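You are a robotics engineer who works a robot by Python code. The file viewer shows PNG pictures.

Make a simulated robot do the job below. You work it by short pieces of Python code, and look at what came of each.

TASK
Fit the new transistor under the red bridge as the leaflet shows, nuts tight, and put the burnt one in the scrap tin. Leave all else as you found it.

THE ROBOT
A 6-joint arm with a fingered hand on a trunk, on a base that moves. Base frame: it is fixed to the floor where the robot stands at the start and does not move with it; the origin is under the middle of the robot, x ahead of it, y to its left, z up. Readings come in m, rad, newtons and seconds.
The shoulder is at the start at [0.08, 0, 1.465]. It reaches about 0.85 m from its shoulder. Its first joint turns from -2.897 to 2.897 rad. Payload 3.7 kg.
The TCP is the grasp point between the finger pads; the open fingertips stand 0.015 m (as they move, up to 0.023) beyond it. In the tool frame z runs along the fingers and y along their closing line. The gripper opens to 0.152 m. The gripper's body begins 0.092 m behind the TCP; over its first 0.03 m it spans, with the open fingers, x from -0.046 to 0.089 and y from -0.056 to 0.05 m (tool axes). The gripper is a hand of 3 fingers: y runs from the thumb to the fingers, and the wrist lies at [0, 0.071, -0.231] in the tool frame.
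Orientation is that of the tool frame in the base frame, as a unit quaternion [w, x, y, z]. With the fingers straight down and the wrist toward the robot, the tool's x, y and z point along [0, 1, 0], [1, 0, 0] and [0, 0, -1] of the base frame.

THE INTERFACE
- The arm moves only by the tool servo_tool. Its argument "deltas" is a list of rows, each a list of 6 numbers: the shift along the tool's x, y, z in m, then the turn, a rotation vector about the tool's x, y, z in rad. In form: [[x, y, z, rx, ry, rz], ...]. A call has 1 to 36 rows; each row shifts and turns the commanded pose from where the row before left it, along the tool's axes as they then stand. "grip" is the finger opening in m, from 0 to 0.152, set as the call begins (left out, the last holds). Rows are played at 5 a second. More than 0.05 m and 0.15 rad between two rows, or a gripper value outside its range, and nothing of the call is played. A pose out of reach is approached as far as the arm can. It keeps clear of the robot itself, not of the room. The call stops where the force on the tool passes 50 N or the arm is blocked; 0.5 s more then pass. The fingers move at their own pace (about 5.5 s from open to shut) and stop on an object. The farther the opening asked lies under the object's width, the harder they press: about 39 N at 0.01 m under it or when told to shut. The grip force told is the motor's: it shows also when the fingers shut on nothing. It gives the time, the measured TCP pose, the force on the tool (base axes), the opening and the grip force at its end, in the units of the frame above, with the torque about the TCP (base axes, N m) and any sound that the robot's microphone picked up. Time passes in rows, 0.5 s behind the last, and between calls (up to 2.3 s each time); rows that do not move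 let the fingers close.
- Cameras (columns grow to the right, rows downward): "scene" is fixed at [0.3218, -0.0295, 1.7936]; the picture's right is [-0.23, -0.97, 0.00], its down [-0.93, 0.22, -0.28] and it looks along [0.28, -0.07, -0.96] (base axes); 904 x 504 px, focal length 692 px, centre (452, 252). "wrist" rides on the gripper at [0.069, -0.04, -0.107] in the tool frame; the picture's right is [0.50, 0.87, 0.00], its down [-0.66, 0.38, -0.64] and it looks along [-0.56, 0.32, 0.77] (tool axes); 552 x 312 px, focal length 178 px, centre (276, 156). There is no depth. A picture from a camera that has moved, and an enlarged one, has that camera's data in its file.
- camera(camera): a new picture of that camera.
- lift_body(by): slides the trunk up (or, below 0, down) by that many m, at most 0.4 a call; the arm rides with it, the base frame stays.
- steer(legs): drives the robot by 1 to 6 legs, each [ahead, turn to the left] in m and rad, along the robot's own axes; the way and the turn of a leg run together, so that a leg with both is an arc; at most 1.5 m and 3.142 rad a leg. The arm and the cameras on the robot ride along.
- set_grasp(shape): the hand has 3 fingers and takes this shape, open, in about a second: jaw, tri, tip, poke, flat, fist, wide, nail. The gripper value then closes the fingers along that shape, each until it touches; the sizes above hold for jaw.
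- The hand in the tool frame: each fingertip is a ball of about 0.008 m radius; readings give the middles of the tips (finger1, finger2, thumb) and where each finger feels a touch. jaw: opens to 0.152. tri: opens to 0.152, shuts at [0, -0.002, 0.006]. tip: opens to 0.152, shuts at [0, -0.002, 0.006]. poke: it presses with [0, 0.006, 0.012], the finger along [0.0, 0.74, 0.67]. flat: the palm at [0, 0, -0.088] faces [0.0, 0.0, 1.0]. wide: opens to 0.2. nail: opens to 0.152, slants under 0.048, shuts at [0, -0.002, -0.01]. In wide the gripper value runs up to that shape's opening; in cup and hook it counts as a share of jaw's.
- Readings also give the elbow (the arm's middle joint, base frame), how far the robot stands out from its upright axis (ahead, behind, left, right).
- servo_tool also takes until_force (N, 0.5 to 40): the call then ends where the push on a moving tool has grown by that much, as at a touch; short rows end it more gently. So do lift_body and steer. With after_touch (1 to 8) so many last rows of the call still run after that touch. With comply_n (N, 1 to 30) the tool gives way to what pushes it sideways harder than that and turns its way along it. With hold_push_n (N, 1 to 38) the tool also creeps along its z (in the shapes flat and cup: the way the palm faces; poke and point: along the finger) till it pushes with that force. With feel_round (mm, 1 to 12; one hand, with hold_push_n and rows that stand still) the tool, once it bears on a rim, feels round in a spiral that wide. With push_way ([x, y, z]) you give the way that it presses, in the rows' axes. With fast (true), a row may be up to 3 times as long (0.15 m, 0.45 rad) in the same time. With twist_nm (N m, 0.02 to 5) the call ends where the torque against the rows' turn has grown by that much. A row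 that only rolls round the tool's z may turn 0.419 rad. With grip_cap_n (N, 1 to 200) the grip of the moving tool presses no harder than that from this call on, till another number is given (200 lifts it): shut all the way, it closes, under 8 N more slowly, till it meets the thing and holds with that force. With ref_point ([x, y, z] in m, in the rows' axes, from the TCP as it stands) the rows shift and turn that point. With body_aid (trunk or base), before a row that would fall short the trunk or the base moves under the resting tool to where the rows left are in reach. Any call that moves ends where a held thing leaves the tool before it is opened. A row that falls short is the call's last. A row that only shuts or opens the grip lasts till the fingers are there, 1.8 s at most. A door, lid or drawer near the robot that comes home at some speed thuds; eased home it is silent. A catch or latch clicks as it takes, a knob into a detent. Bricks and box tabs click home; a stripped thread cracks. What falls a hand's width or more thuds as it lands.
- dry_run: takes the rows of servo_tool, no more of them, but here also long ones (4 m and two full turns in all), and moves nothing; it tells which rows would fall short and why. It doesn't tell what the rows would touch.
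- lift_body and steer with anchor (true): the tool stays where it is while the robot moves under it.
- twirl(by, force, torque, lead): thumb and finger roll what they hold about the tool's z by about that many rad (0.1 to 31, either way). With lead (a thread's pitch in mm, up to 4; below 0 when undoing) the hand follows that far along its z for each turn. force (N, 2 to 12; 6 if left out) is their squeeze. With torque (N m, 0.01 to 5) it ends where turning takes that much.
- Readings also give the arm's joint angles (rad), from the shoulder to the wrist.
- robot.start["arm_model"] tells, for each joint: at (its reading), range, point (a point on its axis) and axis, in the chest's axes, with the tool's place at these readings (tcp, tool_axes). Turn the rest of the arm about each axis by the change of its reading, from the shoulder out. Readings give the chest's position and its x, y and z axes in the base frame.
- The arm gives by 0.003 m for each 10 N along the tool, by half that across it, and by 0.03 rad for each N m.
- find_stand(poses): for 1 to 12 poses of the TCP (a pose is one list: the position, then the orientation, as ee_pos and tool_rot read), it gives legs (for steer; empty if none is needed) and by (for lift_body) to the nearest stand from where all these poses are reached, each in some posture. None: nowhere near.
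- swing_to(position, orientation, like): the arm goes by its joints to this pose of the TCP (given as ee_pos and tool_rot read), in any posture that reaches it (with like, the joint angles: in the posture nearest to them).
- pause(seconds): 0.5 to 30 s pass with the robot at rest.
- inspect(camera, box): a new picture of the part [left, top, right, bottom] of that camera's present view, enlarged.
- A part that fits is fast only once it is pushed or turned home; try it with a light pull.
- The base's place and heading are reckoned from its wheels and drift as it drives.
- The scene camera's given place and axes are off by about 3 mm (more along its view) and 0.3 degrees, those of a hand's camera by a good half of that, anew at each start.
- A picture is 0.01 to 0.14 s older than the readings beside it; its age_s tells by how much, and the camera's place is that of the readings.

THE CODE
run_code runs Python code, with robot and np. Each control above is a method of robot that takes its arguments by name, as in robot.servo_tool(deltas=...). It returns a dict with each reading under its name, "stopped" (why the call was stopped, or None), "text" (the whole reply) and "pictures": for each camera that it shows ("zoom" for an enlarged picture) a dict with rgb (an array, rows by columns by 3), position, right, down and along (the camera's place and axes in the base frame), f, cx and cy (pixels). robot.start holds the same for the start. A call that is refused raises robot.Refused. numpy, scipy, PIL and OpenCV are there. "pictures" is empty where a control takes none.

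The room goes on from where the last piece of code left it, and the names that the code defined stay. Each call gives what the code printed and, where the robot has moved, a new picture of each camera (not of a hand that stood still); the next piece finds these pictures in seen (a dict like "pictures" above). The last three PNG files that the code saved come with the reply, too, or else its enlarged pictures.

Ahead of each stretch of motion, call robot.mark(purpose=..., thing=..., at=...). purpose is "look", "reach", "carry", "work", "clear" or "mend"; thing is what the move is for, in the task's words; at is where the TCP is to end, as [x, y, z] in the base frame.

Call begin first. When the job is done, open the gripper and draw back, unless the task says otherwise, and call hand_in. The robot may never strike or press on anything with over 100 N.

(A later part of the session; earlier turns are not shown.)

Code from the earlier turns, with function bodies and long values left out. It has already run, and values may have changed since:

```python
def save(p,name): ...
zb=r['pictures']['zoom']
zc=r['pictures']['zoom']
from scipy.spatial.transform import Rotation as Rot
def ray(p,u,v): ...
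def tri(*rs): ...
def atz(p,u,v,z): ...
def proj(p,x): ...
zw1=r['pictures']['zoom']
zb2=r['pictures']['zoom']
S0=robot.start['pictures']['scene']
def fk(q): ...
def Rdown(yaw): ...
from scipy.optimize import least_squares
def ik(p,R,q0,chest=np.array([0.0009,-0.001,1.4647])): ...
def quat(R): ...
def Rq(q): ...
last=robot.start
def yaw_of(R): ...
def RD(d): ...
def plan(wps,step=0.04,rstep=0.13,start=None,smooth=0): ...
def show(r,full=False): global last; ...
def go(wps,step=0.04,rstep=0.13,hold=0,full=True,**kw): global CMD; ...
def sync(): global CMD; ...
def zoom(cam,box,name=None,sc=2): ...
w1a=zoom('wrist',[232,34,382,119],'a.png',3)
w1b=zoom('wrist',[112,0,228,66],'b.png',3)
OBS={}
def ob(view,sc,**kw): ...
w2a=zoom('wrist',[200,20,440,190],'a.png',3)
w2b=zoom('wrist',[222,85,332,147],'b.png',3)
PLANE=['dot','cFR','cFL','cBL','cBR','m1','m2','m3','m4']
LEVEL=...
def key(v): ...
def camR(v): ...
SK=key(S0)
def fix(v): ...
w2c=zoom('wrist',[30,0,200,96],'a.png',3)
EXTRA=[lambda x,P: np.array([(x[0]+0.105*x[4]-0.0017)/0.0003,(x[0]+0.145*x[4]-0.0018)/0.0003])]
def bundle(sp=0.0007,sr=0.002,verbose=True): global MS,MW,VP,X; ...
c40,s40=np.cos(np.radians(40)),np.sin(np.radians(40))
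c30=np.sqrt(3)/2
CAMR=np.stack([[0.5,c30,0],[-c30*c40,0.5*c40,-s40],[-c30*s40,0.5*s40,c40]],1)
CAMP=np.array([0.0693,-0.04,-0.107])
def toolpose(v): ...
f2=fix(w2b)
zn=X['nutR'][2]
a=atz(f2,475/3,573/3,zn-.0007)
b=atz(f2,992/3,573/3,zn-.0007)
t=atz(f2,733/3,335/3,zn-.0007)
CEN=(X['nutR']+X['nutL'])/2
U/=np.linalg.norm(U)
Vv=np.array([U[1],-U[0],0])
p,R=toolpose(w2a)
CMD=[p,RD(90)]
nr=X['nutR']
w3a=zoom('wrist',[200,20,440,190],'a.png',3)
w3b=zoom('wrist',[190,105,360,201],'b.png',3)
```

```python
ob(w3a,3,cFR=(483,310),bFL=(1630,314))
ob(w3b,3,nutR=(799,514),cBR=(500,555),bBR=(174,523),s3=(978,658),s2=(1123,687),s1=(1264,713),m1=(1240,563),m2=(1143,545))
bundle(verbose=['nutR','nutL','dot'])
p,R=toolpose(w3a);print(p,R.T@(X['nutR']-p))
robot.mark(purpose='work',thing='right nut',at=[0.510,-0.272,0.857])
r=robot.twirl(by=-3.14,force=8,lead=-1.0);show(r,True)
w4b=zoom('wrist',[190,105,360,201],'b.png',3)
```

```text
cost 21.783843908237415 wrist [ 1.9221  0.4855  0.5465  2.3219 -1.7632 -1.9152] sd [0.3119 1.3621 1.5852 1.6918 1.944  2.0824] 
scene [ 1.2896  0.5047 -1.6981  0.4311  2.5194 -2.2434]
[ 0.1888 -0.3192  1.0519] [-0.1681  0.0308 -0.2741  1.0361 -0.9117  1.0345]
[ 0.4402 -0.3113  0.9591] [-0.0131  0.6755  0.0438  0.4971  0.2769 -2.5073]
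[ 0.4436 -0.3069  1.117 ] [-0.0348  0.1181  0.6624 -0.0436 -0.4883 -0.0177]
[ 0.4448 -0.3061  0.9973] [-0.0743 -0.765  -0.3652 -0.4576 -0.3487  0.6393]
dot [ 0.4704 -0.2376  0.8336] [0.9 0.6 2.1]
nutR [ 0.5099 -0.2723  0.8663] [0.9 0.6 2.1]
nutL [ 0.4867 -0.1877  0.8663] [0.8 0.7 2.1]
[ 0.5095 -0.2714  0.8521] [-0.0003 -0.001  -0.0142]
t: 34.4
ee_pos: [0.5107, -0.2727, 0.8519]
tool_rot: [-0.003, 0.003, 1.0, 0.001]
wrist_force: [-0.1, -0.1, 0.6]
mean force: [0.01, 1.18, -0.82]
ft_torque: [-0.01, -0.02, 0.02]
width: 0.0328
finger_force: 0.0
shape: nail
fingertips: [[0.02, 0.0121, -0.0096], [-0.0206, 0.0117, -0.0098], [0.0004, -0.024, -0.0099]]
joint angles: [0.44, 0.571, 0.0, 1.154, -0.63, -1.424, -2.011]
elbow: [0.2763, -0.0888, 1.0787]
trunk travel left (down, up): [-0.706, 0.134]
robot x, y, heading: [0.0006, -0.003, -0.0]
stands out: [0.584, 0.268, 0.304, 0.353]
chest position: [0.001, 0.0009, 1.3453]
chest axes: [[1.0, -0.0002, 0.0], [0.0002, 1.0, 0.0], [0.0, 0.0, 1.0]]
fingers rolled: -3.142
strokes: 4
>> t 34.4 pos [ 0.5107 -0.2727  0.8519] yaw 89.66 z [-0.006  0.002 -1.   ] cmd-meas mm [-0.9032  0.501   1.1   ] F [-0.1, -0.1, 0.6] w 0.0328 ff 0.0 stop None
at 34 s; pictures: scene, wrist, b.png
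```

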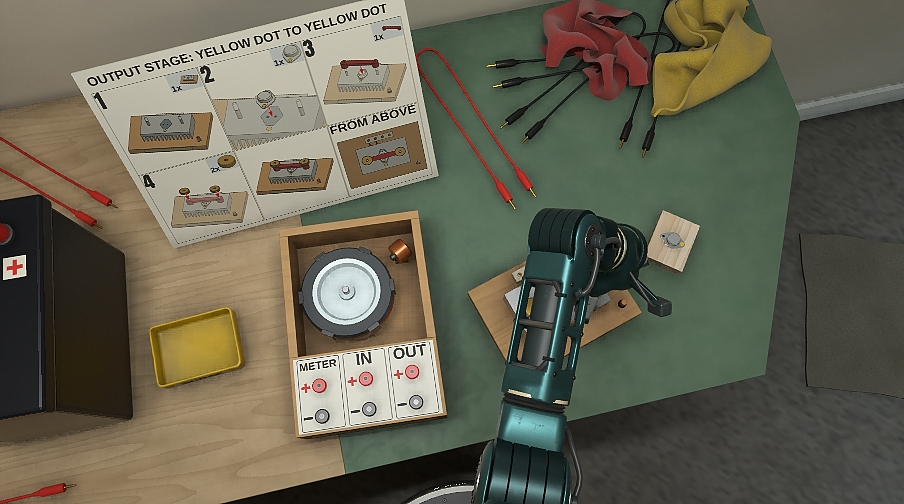

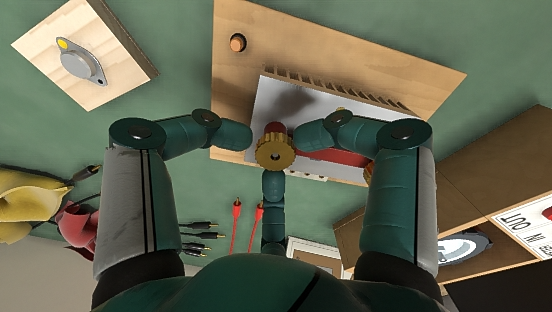

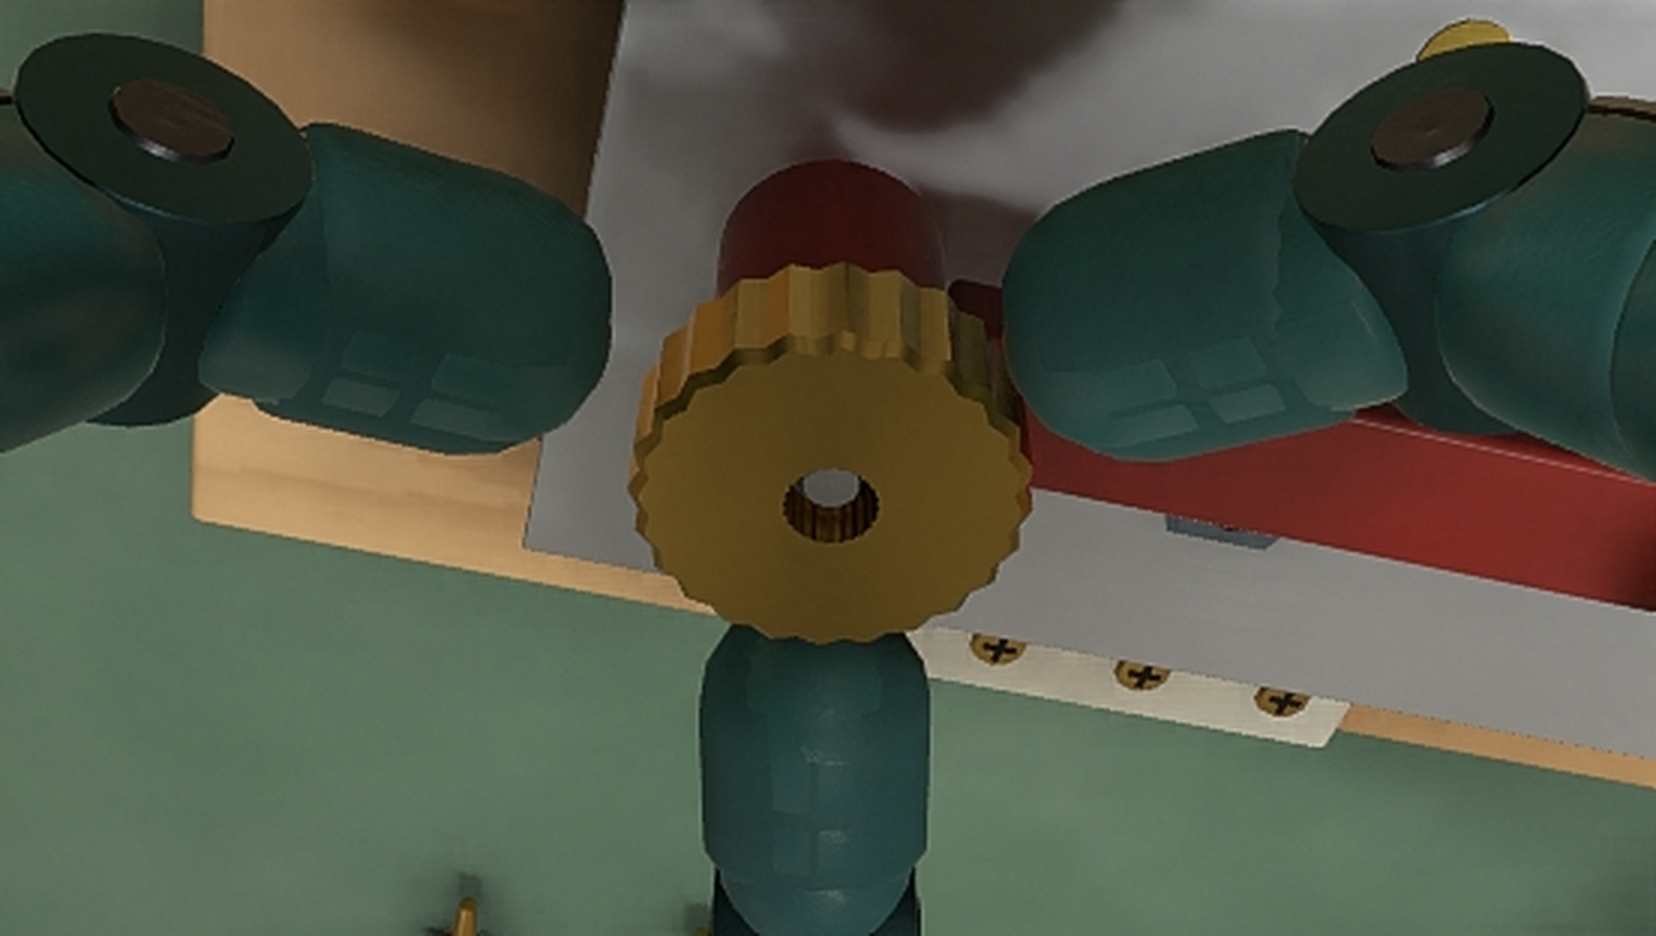

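```python
import time
t0=time.time()
r=robot.twirl(by=-12.6,force=6,lead=-1.0);show(r,True)
w5b=zoom('wrist',[190,105,360,201],'b.png',3)
print(time.time()-t0)
```

```text
t: 95.9
ee_pos: [0.5104, -0.2718, 0.8529]
tool_rot: [-0.009, -0.259, 0.966, 0.001]
wrist_force: [-0.2, 0.1, 1.0]
mean force: [0.09, -0.06, -0.21]
ft_torque: [0.03, 0.01, -0.01]
width: 0.0344
finger_force: 0.0
shape: nail
fingertips: [[0.0225, 0.0129, -0.0103], [-0.0228, 0.0131, -0.0103], [0.0, -0.0259, -0.0098]]
joint angles: [0.485, 0.476, 0.0, 1.323, -0.384, -1.218, -2.562]
elbow: [0.2445, -0.0894, 1.0602]
trunk travel left (down, up): [-0.706, 0.134]
robot x, y, heading: [0.0006, -0.003, -0.0]
stands out: [0.563, 0.268, 0.304, 0.369]
chest position: [0.0011, 0.0008, 1.3453]
chest axes: [[1.0, 0.0, 0.0], [0.0, 1.0, 0.0001], [0.0, -0.0001, 1.0]]
fingers rolled: -7.854
strokes: 8
>> t 95.9 pos [ 0.5104 -0.2718  0.8529] yaw 120.01 z [-0.0179 -0.0027 -0.9998] cmd-meas mm [-0.6032 -0.399   0.1   ] F [-0.2, 0.1, 1.0] w 0.0344 ff 0.0 stop None
30.4431734085083
at 96 s; pictures: scene, wrist, b.png
```

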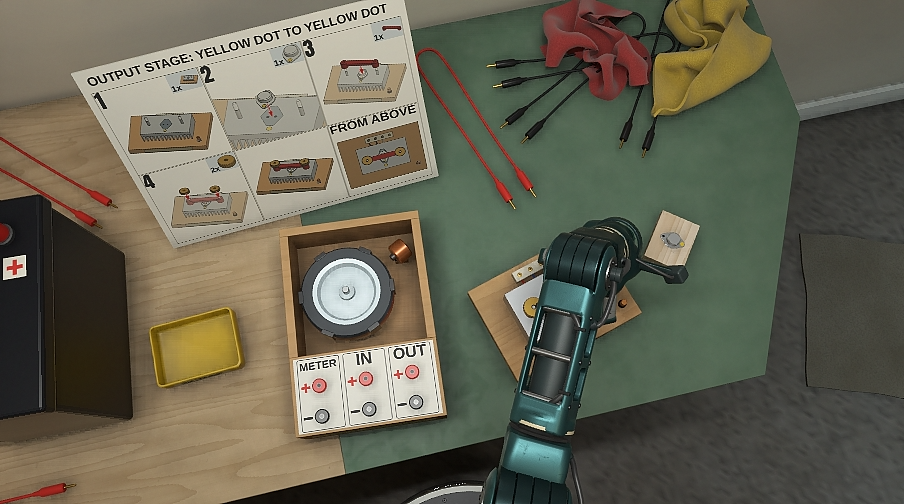

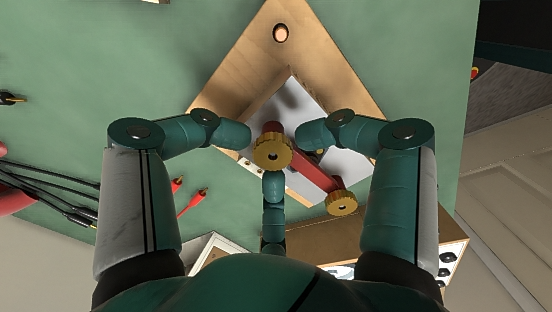

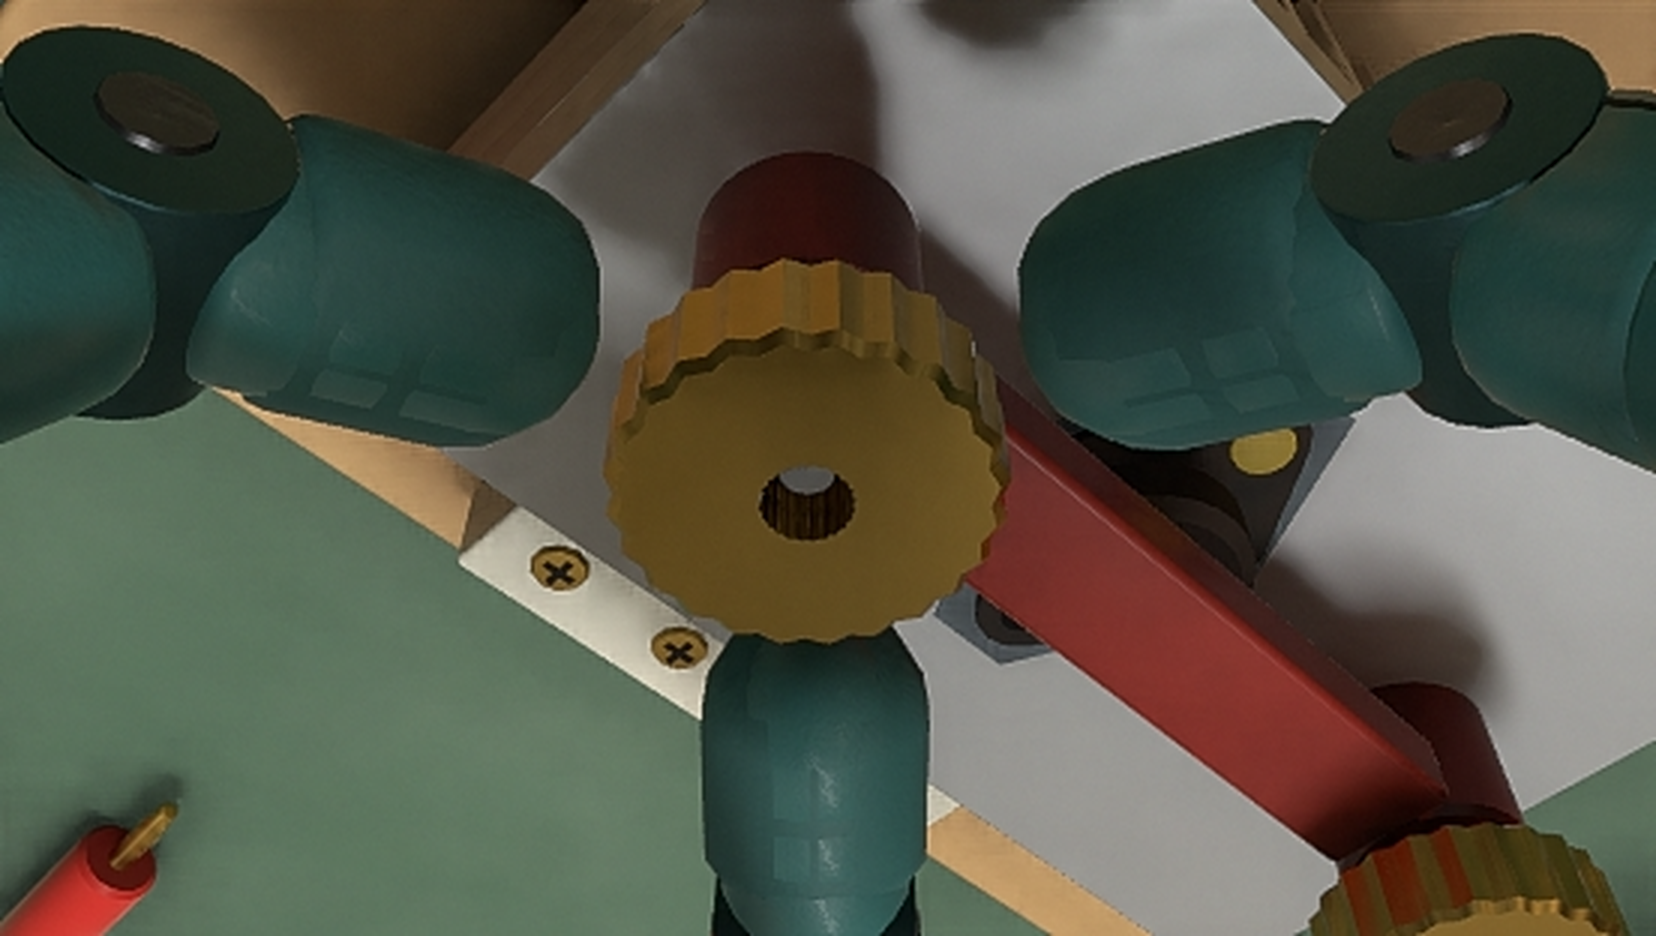

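```python
ob(w5b,3,s4=(559,568),s3=(679,648),m1=(1002,664),m2=(935,611),m4=(1356,421))
w5a=zoom('wrist',[200,50,400,230],'a.png',3)
def sync(v=None):
    global CMD
    v=v or robot.camera(camera='wrist')['pictures']['wrist']
    p,R=toolpose(v)
    CMD=[(p+np.array(last['ee_pos']))/2,R]
sync(w5b);print(CMD)
r=go([((0.5100,-0.2722,CMD[0][2]),90)],full=False)
r=robot.twirl(by=-7.33,force=6,lead=-1.0);show(r,True)
w6b=zoom('wrist',[190,105,360,201],'b.png',3)
```

```text
[array([ 0.5108, -0.2718,  0.8537]), array([[-0.8654, -0.5008, -0.0177],
       [-0.5008,  0.8656, -0.0017],
       [ 0.0161,  0.0074, -0.9998]])]
>> t 97.4 pos [ 0.5092 -0.2718  0.8531] yaw 90.00 z [ 0.  0. -1.] cmd-meas mm [ 0.8    -0.4     0.6472] F [-0.3, 1.4, -0.4] w 0.0344 ff 0.1 stop None
t: 157.4
ee_pos: [0.5096, -0.2728, 0.8545]
tool_rot: [-0.002, 0.0, 1.0, -0.005]
wrist_force: [0.4, -1.1, 0.1]
mean force: [-0.47, -0.09, -0.34]
ft_torque: [0.02, 0.02, -0.01]
width: 0.0326
finger_force: 0.2
shape: nail
fingertips: [[0.0219, 0.013, -0.0091], [-0.0209, 0.0115, -0.0094], [0.0001, -0.0253, -0.0089]]
joint angles: [0.433, 0.56, 0.0, 1.178, -0.641, -1.431, -2.012]
elbow: [0.2707, -0.0888, 1.0742]
trunk travel left (down, up): [-0.706, 0.134]
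robot x, y, heading: [0.0006, -0.003, -0.0]
stands out: [0.584, 0.268, 0.304, 0.351]
chest position: [0.001, 0.0008, 1.3453]
chest axes: [[1.0, 0.0, 0.0], [0.0, 1.0, 0.0001], [0.0, -0.0001, 1.0]]
fingers rolled: -7.33
strokes: 8
>> t 157.4 pos [ 0.5096 -0.2728  0.8545] yaw 90.00 z [-0.004  -0.01   -0.9999] cmd-meas mm [ 0.4     0.6    -0.7528] F [0.4, -1.1, 0.1] w 0.0326 ff 0.2 stop None
at 157 s; pictures: scene, wrist, a.png, b.png
```

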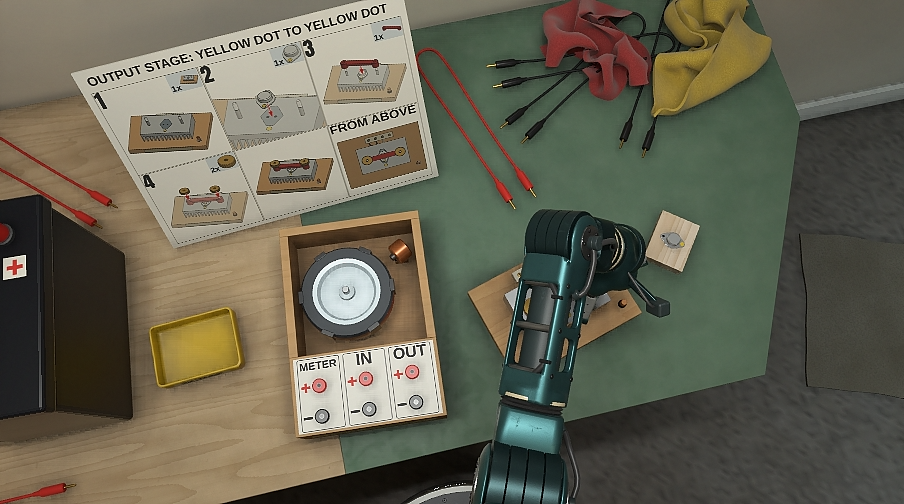

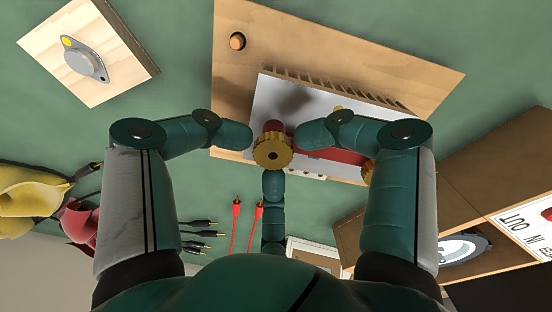

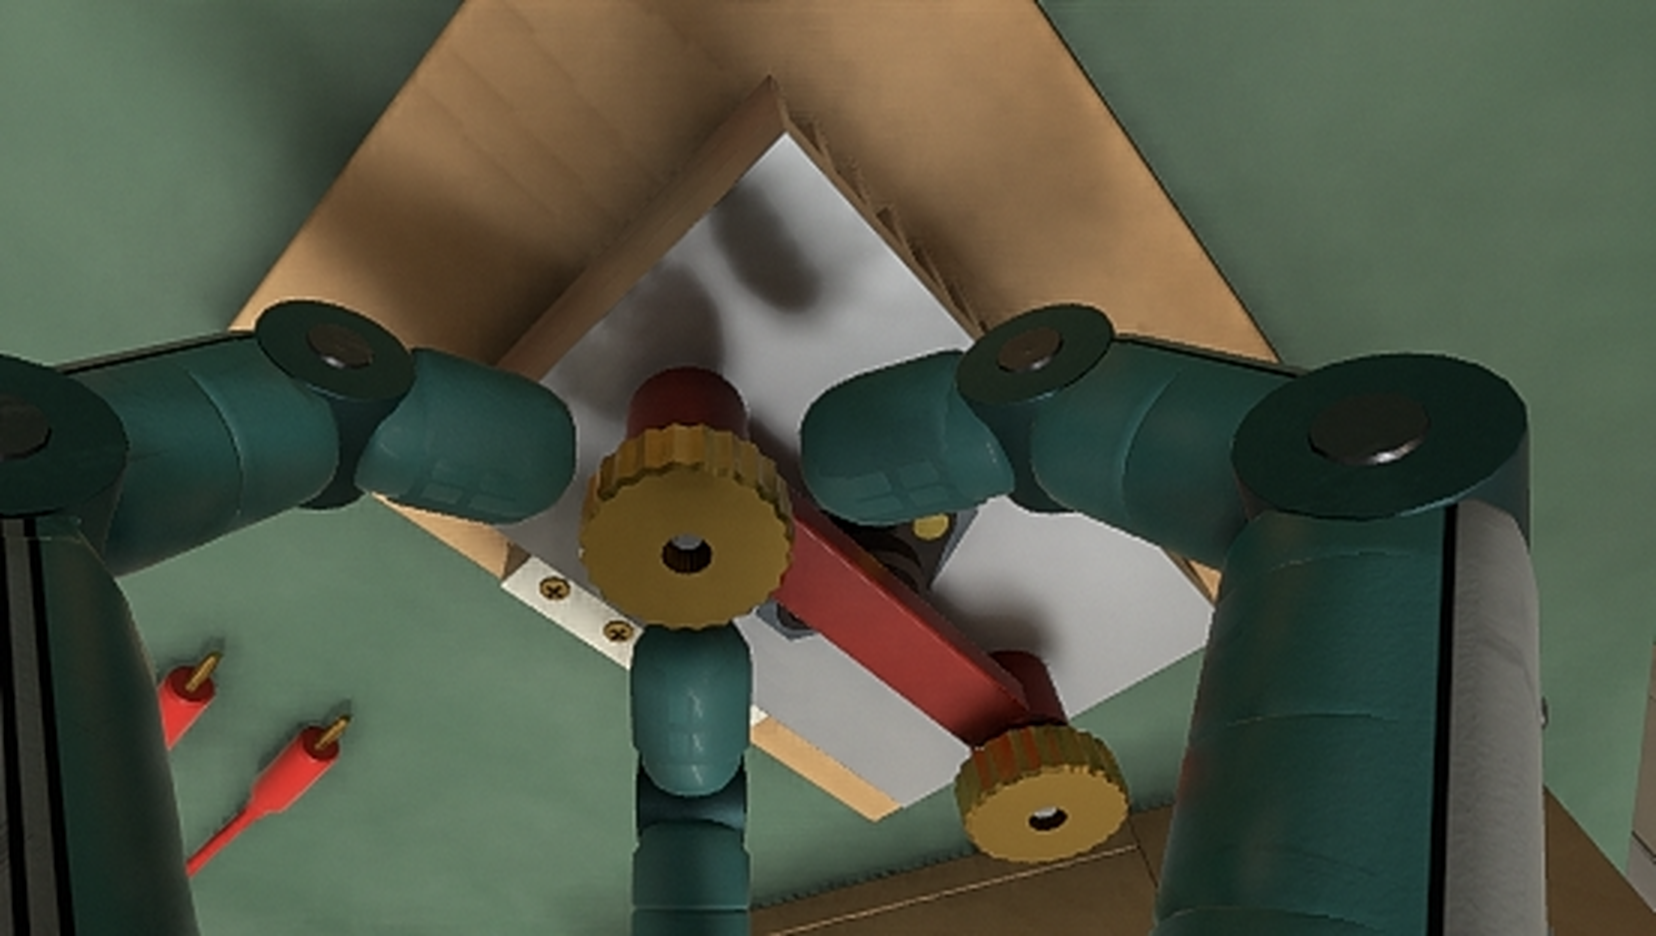

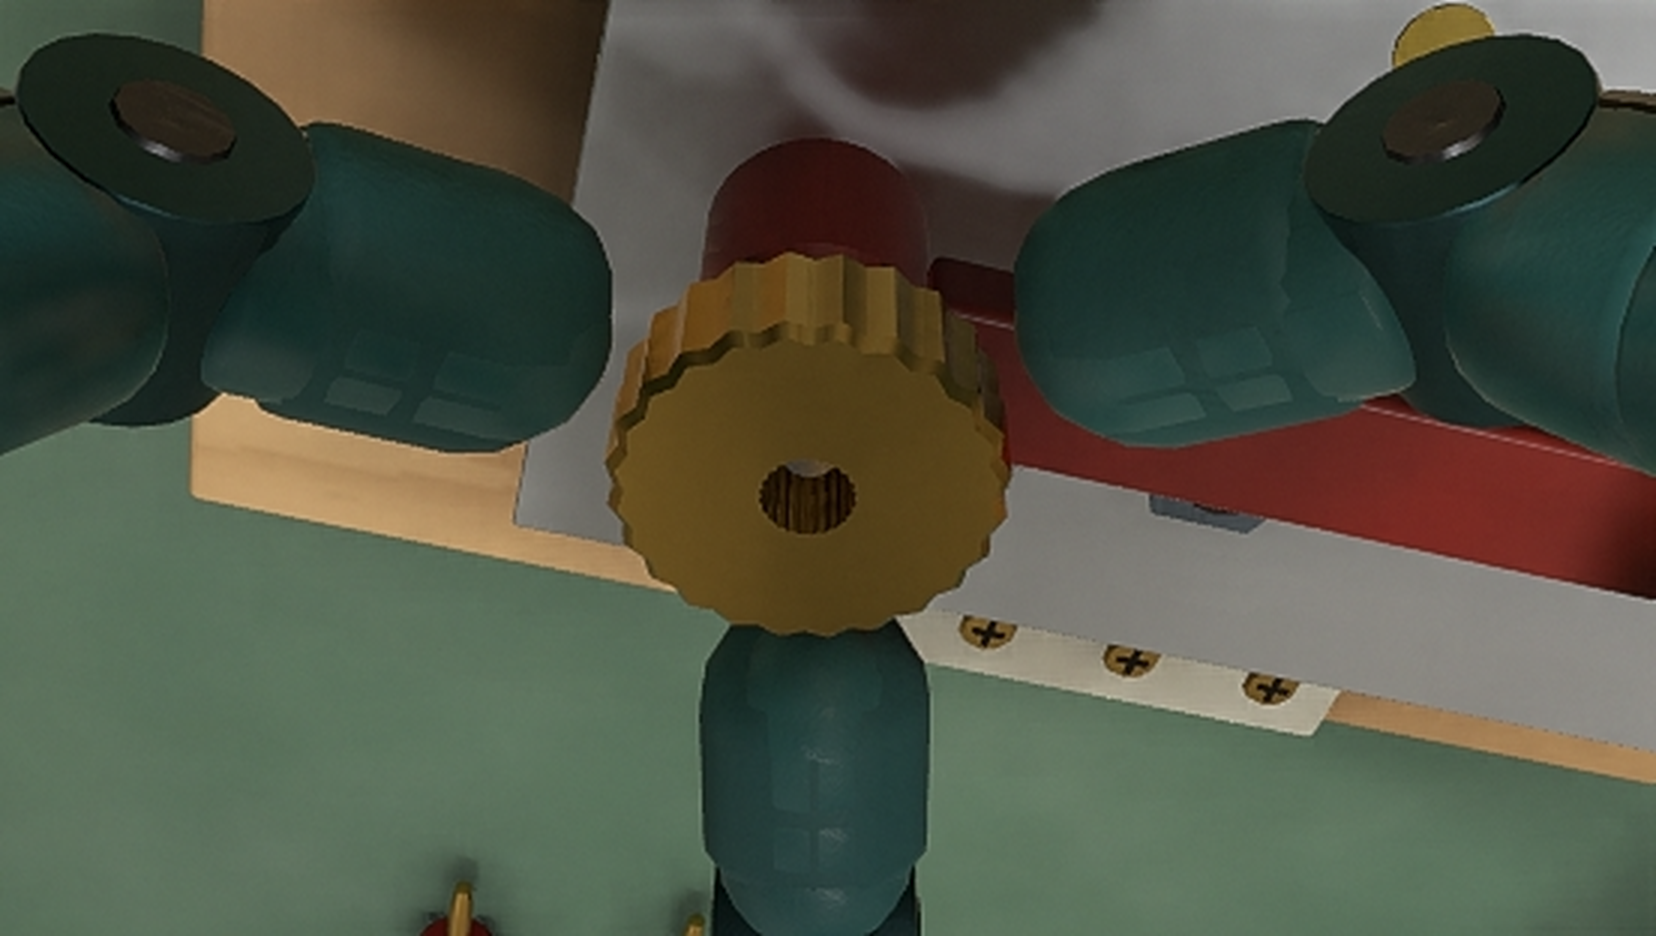

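```python
ob(w5a,3,cFR=(786,133),cBL=(901,808),nutL=(1046,818),bBL=(873,821))
r=robot.twirl(by=-7.33,force=6,lead=-1.0);show(r,True)
w7b=zoom('wrist',[190,105,360,201],'b.png',3)
```

```text
t: 173.9
ee_pos: [0.5108, -0.2724, 0.8597]
tool_rot: [-0.007, -0.259, 0.966, -0.007]
wrist_force: [0.1, -0.3, -0.7]
ft_torque: [-0.02, -0.02, -0.01]
width: 0.0241
finger_force: 5.9
shape: nail
fingertips: [[0.0167, 0.0092, -0.0097], [-0.0163, 0.0102, -0.0101], [0.0003, -0.0205, -0.0102]]
touch: [[0.012, 0.0062, -0.0099], [-0.0108, 0.0075, -0.01], [-0.0013, -0.0157, -0.01]]
joint angles: [0.48, 0.473, 0.0, 1.351, -0.393, -1.232, -2.564]
elbow: [0.2455, -0.0876, 1.0575]
trunk travel left (down, up): [-0.706, 0.134]
robot x, y, heading: [0.0006, -0.003, -0.0]
stands out: [0.563, 0.268, 0.304, 0.367]
chest position: [0.0011, 0.0008, 1.3453]
chest axes: [[1.0, 0.0, -0.0001], [0.0, 1.0, 0.0001], [0.0001, -0.0001, 1.0]]
fingers rolled: -2.618
strokes: 3
stopped: it has come off its thread and is still held
>> t 173.9 pos [ 0.5108 -0.2724  0.8597] yaw 120.02 z [-0.0099 -0.0171 -0.9998] cmd-meas mm [-0.8     0.2    -5.9528] F [0.1, -0.3, -0.7] w 0.0241 ff 5.9 stop it has come off its thread and is still held
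at 174 s; pictures: scene, wrist, b.png
```

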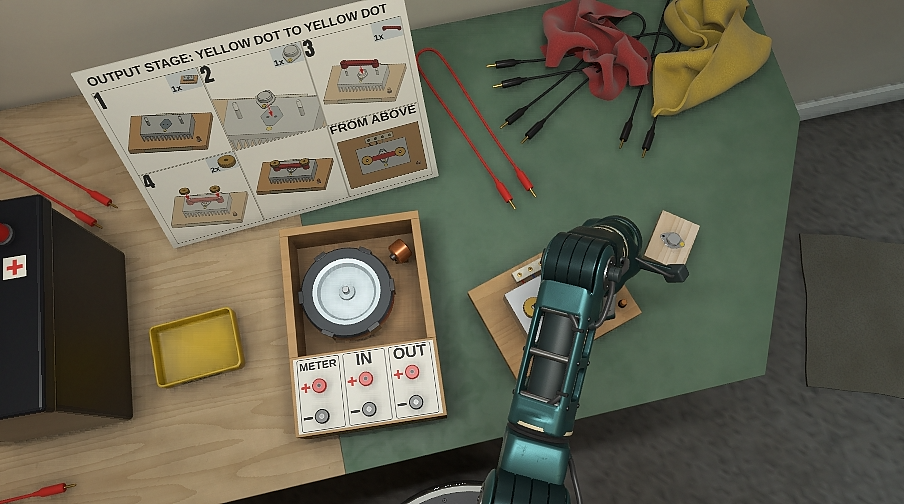

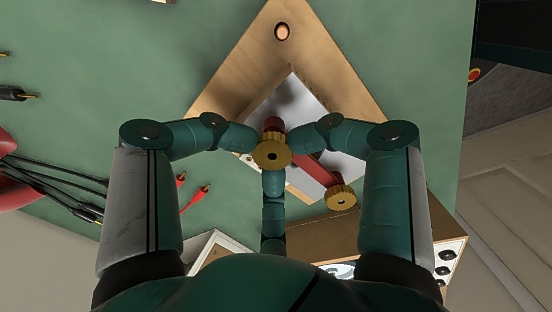

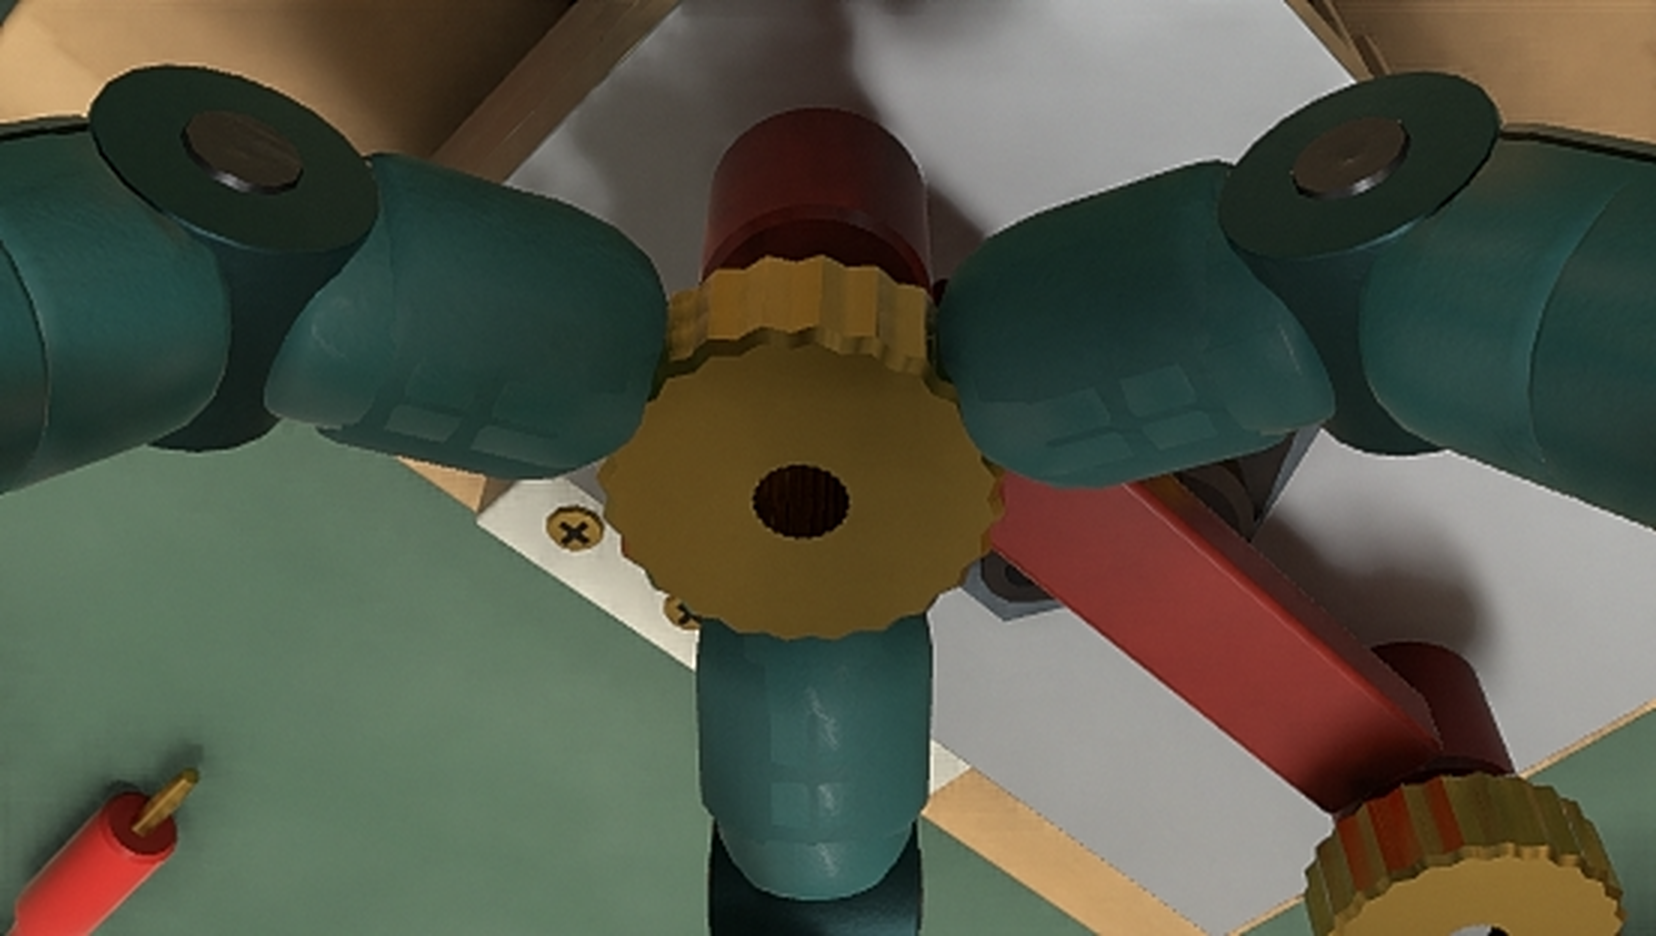

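```python
bundle(verbose=['nutR','nutL','dot','b4','ntop'])
print('mat',tri(ray(fix(w2c),1390/3,578/3),(X['b4'],np.array([0,0,1.]))),tri(ray(fix(w1b),1341/3,607/3),(X['b4'],np.array([0,0,1.]))),tri(ray(fix(zc),242,367),(X['b4'],np.array([0,0,1.]))))
FS=fix(S0)
for uv in [(765,375),(345,474),(600,416)]: print(atz(FS,*uv,.787))
print('board FR',atz(fix(zb),795,325,.8015))
ch=np.array(last['chest position'])
for P in [(0.435,-0.405,0.783),(0.385,-0.425,0.783),(0.39,-0.30,0.79),(0.40,-0.40,0.783),(0.395,-0.34,0.783)]:
    for y in (75,105,120): print(P,y,ik(np.array(P),RD(y),last['joint angles'],ch))
```

```text
cost 28.35508021830062 wrist [ 1.9146  0.737   0.9481  2.6455 -1.5477 -2.5985] sd [0.3043 1.335  1.5391 1.6131 1.8842 2.007 ] 
scene [ 0.9462  0.1166 -1.826   0.5261  2.5143 -2.3625]
[ 0.1888 -0.3192  1.0519] [-0.0641  0.081  -0.4669  1.2276 -0.4993  1.4318]
[ 0.4402 -0.3113  0.9591] [-0.205   0.7797  0.1066  0.4105  0.0504 -2.3229]
[ 0.4436 -0.3069  1.117 ] [-0.164   0.2624  0.6991 -0.2589 -0.7981  0.3536]
[ 0.4448 -0.3061  0.9973] [-0.2414 -0.6533 -0.3171 -0.6697 -0.6399  0.9811]
[ 0.4731 -0.3409  0.9624] [ 0.5952 -0.3794  0.0945  0.4662  0.7348 -1.5985]
dot [ 0.471  -0.2375  0.8334] [0.7 0.5 2.1]
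nutR [ 0.5105 -0.2722  0.8661] [0.7 0.5 2. ]
nutL [ 0.4873 -0.1875  0.8661] [0.7 0.6 2. ]
ntop [ 0.5499 -0.4293  0.8094] [1.1 0.8 2.3]
b4 [ 0.5375 -0.381   0.7997] [0.9 0.6 2.3]
mat (array([ 0.5375, -0.381 ,  0.7827]), [6.150961699661231e-05, 6.150961699666899e-05]) (array([ 0.5375, -0.3811,  0.7836]), [7.174318488116597e-05, 7.174318488128386e-05]) (array([ 0.5374, -0.3811,  0.7833]), [0.00010021440842006445, 0.00010021440841990724])
[ 0.3281 -0.4998  0.787 ]
[0.3333 0.116  0.787 ]
[ 0.3274 -0.2509  0.787 ]
board FR [ 0.4548 -0.3497  0.8015]
(0.435, -0.405, 0.783) 75 (array([ 0.7368,  0.7738,  0.    ,  0.4911, -0.7274, -1.0345, -1.735 ]), np.float64(2.4505937196222e-09))
(0.435, -0.405, 0.783) 105 (array([ 0.7884,  0.5992,  0.    ,  0.8372, -0.4369, -0.8564, -2.4307]), np.float64(5.634389482264137e-13))
(0.435, -0.405, 0.783) 120 (array([ 0.8248,  0.5672,  0.    ,  0.8966, -0.2013, -0.7881, -2.827 ]), np.float64(7.737395390280485e-12))
(0.385, -0.425, 0.783) 75 (array([ 0.8375,  0.6267,  0.    ,  0.7855, -0.6555, -1.0855, -1.9292]), np.float64(7.994738631255934e-13))
(0.385, -0.425, 0.783) 105 (array([ 0.8969,  0.5161,  0.    ,  0.9885, -0.341 , -0.8785, -2.5956]), np.float64(1.873803102976804e-13))
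(0.385, -0.425, 0.783) 120 (array([ 0.9361,  0.4964,  0.    ,  1.0231, -0.0971, -0.8268, -2.9904]), np.float64(8.943348371708943e-08))
(0.39, -0.3, 0.79) 75 (array([ 0.6181,  0.3106,  0.    ,  1.3533, -0.6553, -1.4183, -1.9067]), np.float64(3.3625312875652985e-12))
(0.39, -0.3, 0.79) 105 (array([ 0.6751,  0.2186,  0.    ,  1.4882, -0.4304, -1.1492, -2.4429]), np.float64(1.1834914045255363e-08))
(0.39, -0.3, 0.79) 120 (array([ 0.7195,  0.1926,  0.    ,  1.5245, -0.2396, -1.0583, -2.7675]), np.float64(3.438253348127129e-09))
(0.4, -0.4, 0.783) 75 (array([ 0.7786,  0.5876,  0.    ,  0.859 , -0.6594, -1.1483, -1.9012]), np.float64(3.970176638909824e-14))
(0.4, -0.4, 0.783) 105 (array([ 0.8359,  0.4783,  0.    ,  1.0546, -0.3751, -0.9263, -2.5355]), np.float64(2.0910688110386044e-09))
(0.4, -0.4, 0.783) 120 (array([ 0.8752,  0.4556,  0.    ,  1.0933, -0.1452, -0.8634, -2.9144]), np.float64(2.5838624019851658e-11))
(0.395, -0.34, 0.783) 75 (array([ 0.6873,  0.4086,  0.    ,  1.1717, -0.6509, -1.3099, -1.9109]), np.float64(8.060836673350251e-12))
(0.395, -0.34, 0.783) 105 (array([ 0.745 ,  0.314 ,  0.    ,  1.3216, -0.4058, -1.0559, -2.4817]), np.float64(3.977525061300018e-08))
(0.395, -0.34, 0.783) 120 (array([ 0.7874,  0.2899,  0.    ,  1.3581, -0.2007, -0.976 , -2.8272]), np.float64(6.115950202831513e-12))
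at 174 s; pictures: none, as the robot has not moved
```

```python
def flow(pts,Rend=None,v=0.035,v0=0.008,v1=0.008,acc=0.008,rad=0.03,rs=(0.0,1.0),rstep=0.12):
    """smooth path from CMD through pts (corners rounded); returns waypoint list for go()"""
    p0,R0=CMD
    Rend=R0 if Rend is None else (RD(Rend) if np.isscalar(Rend) else Rend)
    P=[np.array(p0,float)]+[np.array(p,float) for p in pts]
    C=[P[0]]
    for i in range(1,len(P)-1):
        a,b,c=P[i-1:i+2];la,lc=np.linalg.norm(a-b),np.linalg.norm(c-b)
        A=b+(a-b)/la*min(rad,la*0.45);B=b+(c-b)/lc*min(rad,lc*0.45)
        C+=[(1-t)**2*A+2*t*(1-t)*b+t*t*B for t in np.linspace(0,1,12)]
    C=np.array(C+[P[-1]]);s=np.r_[0,np.cumsum(np.linalg.norm(np.diff(C,axis=0),axis=1))];L=s[-1]
    rv=Rot.from_matrix(R0.T@Rend).as_rotvec();ang=np.linalg.norm(rv)
    ss=[0.]
    while ss[-1]<L:
        x=ss[-1];st=min(v,np.sqrt(v0**2+2*acc*x),np.sqrt(v1**2+2*acc*max(L-x-v1,0))*0.85)
        if ang>1e-6: st=min(st,rstep/ang*L*(rs[1]-rs[0]))
        ss.append(x+st)
    ss=np.array(ss[1:])*L/ss[-1]
    out=[]
    for x in ss:
        f=np.clip((x/L-rs[0])/(rs[1]-rs[0]),0,1)
        out.append((np.array([np.interp(x,s,C[:,k]) for k in range(3)]),R0@Rot.from_rotvec(rv*f).as_matrix(),0.049))
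    return out
def check(wps):
    q=np.array(last['joint angles']);ch=np.array(last['chest position']);worst=0;Q=[]
    for w in wps:
        q,e=ik(w[0],w[1],q,ch);worst=max(worst,e);Q.append(q)
    Q=np.array(Q);print('rows',len(wps),'worst',round(worst,4),'qmin',Q.min(0),'qmax',Q.max(0));return worst<1e-3
sync(w7b)
PR=np.array([0.44,-0.405]);PL=np.array([0.38,-0.425])
p=CMD[0]
wps=flow([(p[0],p[1],0.885),(PR[0],PR[1],0.86),(PR[0],PR[1],0.795)],105,rs=(0.1,0.8))
assert check(wps)
robot.mark(purpose='carry',thing='right nut',at=[PR[0],PR[1],0.782])
r=go(wps,full=False)
w8b=zoom('wrist',[190,105,360,201],'a.png',2)
r=go([((PR[0],PR[1],0.775),105,0.002)],until_force=2.5)
w9b=zoom('wrist',[190,105,360,201],'b.png',2)
```

```text
rows 11 worst 0.0 qmin [ 0.4818  0.4756  0.      0.8793 -0.4262 -1.2964 -2.611 ] qmax [ 0.781   0.6018  0.      1.415  -0.3531 -0.9    -2.4463]
>> t 176.6 pos [ 0.4399 -0.4068  0.7927] yaw 105.17 z [-0.0037 -0.0025 -1.    ] cmd-meas mm [0.1 1.8 2.3] F [0.7, 0.1, -0.2] w 0.0215 ff 39.1 stop None
t: 178.9
ee_pos: [0.4397, -0.4062, 0.7795]
tool_rot: [-0.001, -0.132, 0.991, -0.002]
wrist_force: [0.9, -0.3, 1.4]
ft_torque: [-0.01, 0.0, -0.03]
width: 0.0215
finger_force: 38.7
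shape: nail
fingertips: [[0.0156, 0.0087, -0.0126], [-0.0149, 0.0094, -0.0125], [0.0004, -0.0193, -0.0114]]
touch: [[0.012, 0.0065, -0.0111], [-0.0112, 0.0071, -0.012], [0.0006, -0.0139, -0.0126]]
joint angles: [0.778, 0.62, 0.0, 0.787, -0.459, -0.831, -2.402]
elbow: [0.2394, -0.1601, 1.0887]
joints allow a turn about the tool's z of: [0.524, -0.349]
trunk travel left (down, up): [-0.706, 0.134]
robot x, y, heading: [0.0006, -0.003, -0.0]
stands out: [0.498, 0.268, 0.304, 0.486]
chest position: [0.0008, 0.0009, 1.3453]
chest axes: [[1.0, 0.0, 0.0001], [0.0, 1.0, 0.0], [-0.0001, 0.0, 1.0]]
stopped in row 9: the force on the tool changed by as much as was asked; the commanded pose now lies on the row's line, as far along as the tool got
>> t 178.9 pos [ 0.4397 -0.4062  0.7795] yaw 105.17 z [-0.0015 -0.0042 -1.    ] cmd-meas mm [ 0.3  1.2 -4.5] F [0.9, -0.3, 1.4] w 0.0215 ff 38.7 stop stopped in row 9: the force on the tool changed by as much as was asked; the commanded pose now lies on the row's line, as far along as the tool got
at 179 s; pictures: scene, wrist, a.png, b.png
```

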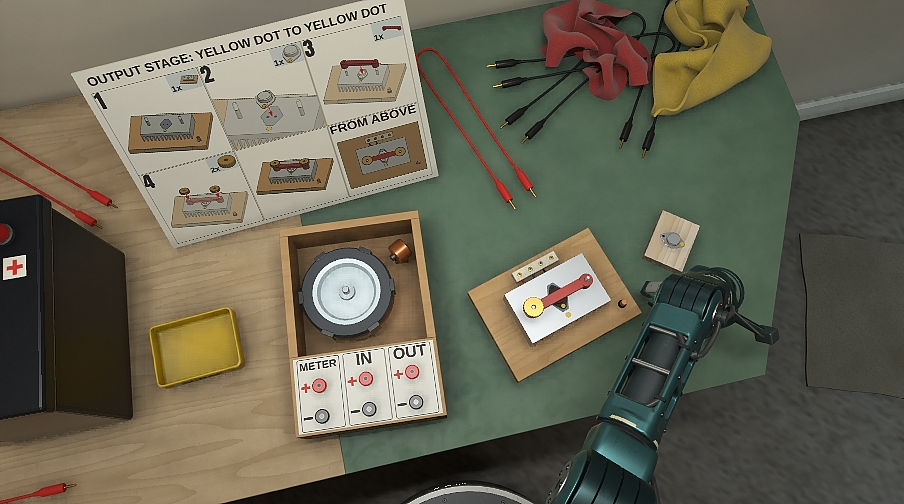

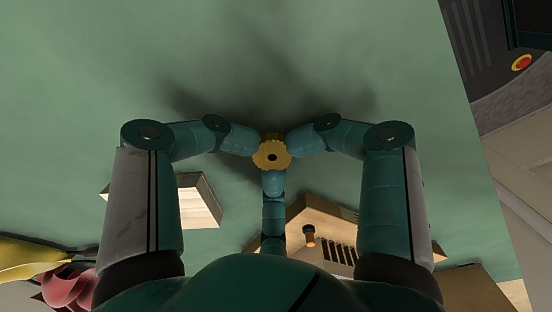

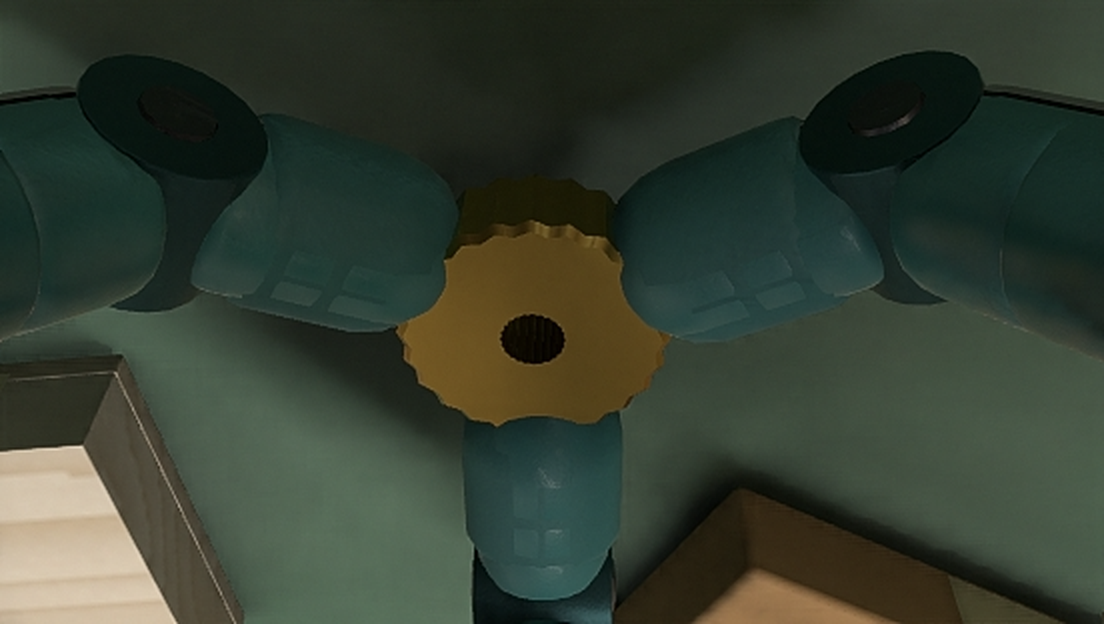

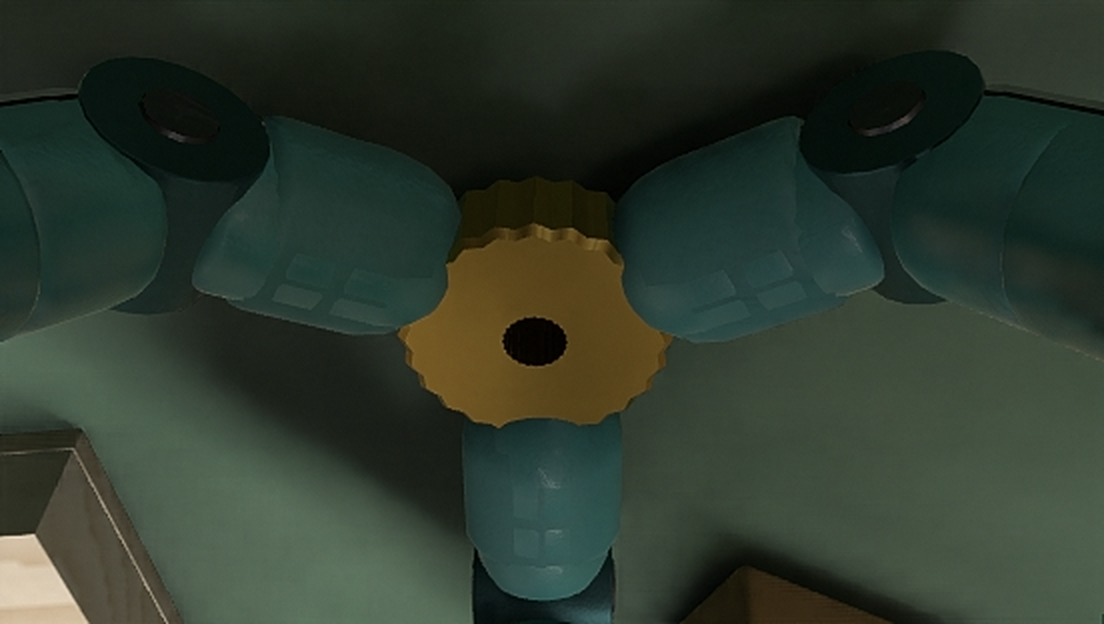

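```python
s1=zoom('scene',[500,255,620,339],'c.png',1)
print(CMD)
p=CMD[0].copy()
robot.mark(purpose='clear',thing='right nut',at=[p[0],p[1],p[2]+0.003])
r=go([(p+[0,0,0.003],None,0.001)],grip=0.044,grip_cap_n=8,full=False)
w10=zoom('wrist',[190,105,360,201],'a.png',2)
nl=X['nutL']
wps=flow([(p[0],p[1],0.89),(nl[0],nl[1],0.895),(nl[0],nl[1],0.875)],90,rs=(0.1,0.9),rad=0.04)
assert check(wps)
robot.mark(purpose='reach',thing='left nut',at=[nl[0],nl[1],0.853])
r=go(wps,full=False)
w11=zoom('wrist',[170,60,380,190],'b.png',3)
print(toolpose(w11))
```

```text
[array([ 0.4396, -0.4048,  0.7806]), array([[-0.9656, -0.2601, -0.0007],
       [-0.2601,  0.9656, -0.0031],
       [ 0.0015, -0.0028, -1.    ]])]
>> t 180.8 pos [ 0.4397 -0.4053  0.7827] yaw 105.17 z [-0.0037 -0.0025 -1.    ] cmd-meas mm [-0.1311  0.455   0.9416] F [0.5, -1.5, 0.3] w 0.0445 ff 0.0 stop None
rows 14 worst 0.0 qmin [ 0.2822  0.4028  0.      0.8644 -0.6715 -1.7128 -2.5133] qmax [ 0.7801  0.6022  0.      1.5731 -0.3941 -0.8852 -2.0159]
>> t 184.0 pos [ 0.4883 -0.19    0.874 ] yaw 90.34 z [ 0.004  0.    -1.   ] cmd-meas mm [-0.971   2.4864  1.    ] F [-0.4, -0.3, 0.4] w 0.0445 ff 0.1 stop None
(array([ 0.4892, -0.1886,  0.8764]), array([[-1.    , -0.006 ,  0.005 ],
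       [-0.006 ,  1.    , -0.0002],
       [-0.005 , -0.0002, -1.    ]]))
at 184 s; pictures: scene, wrist, c.png, a.png, b.png
```

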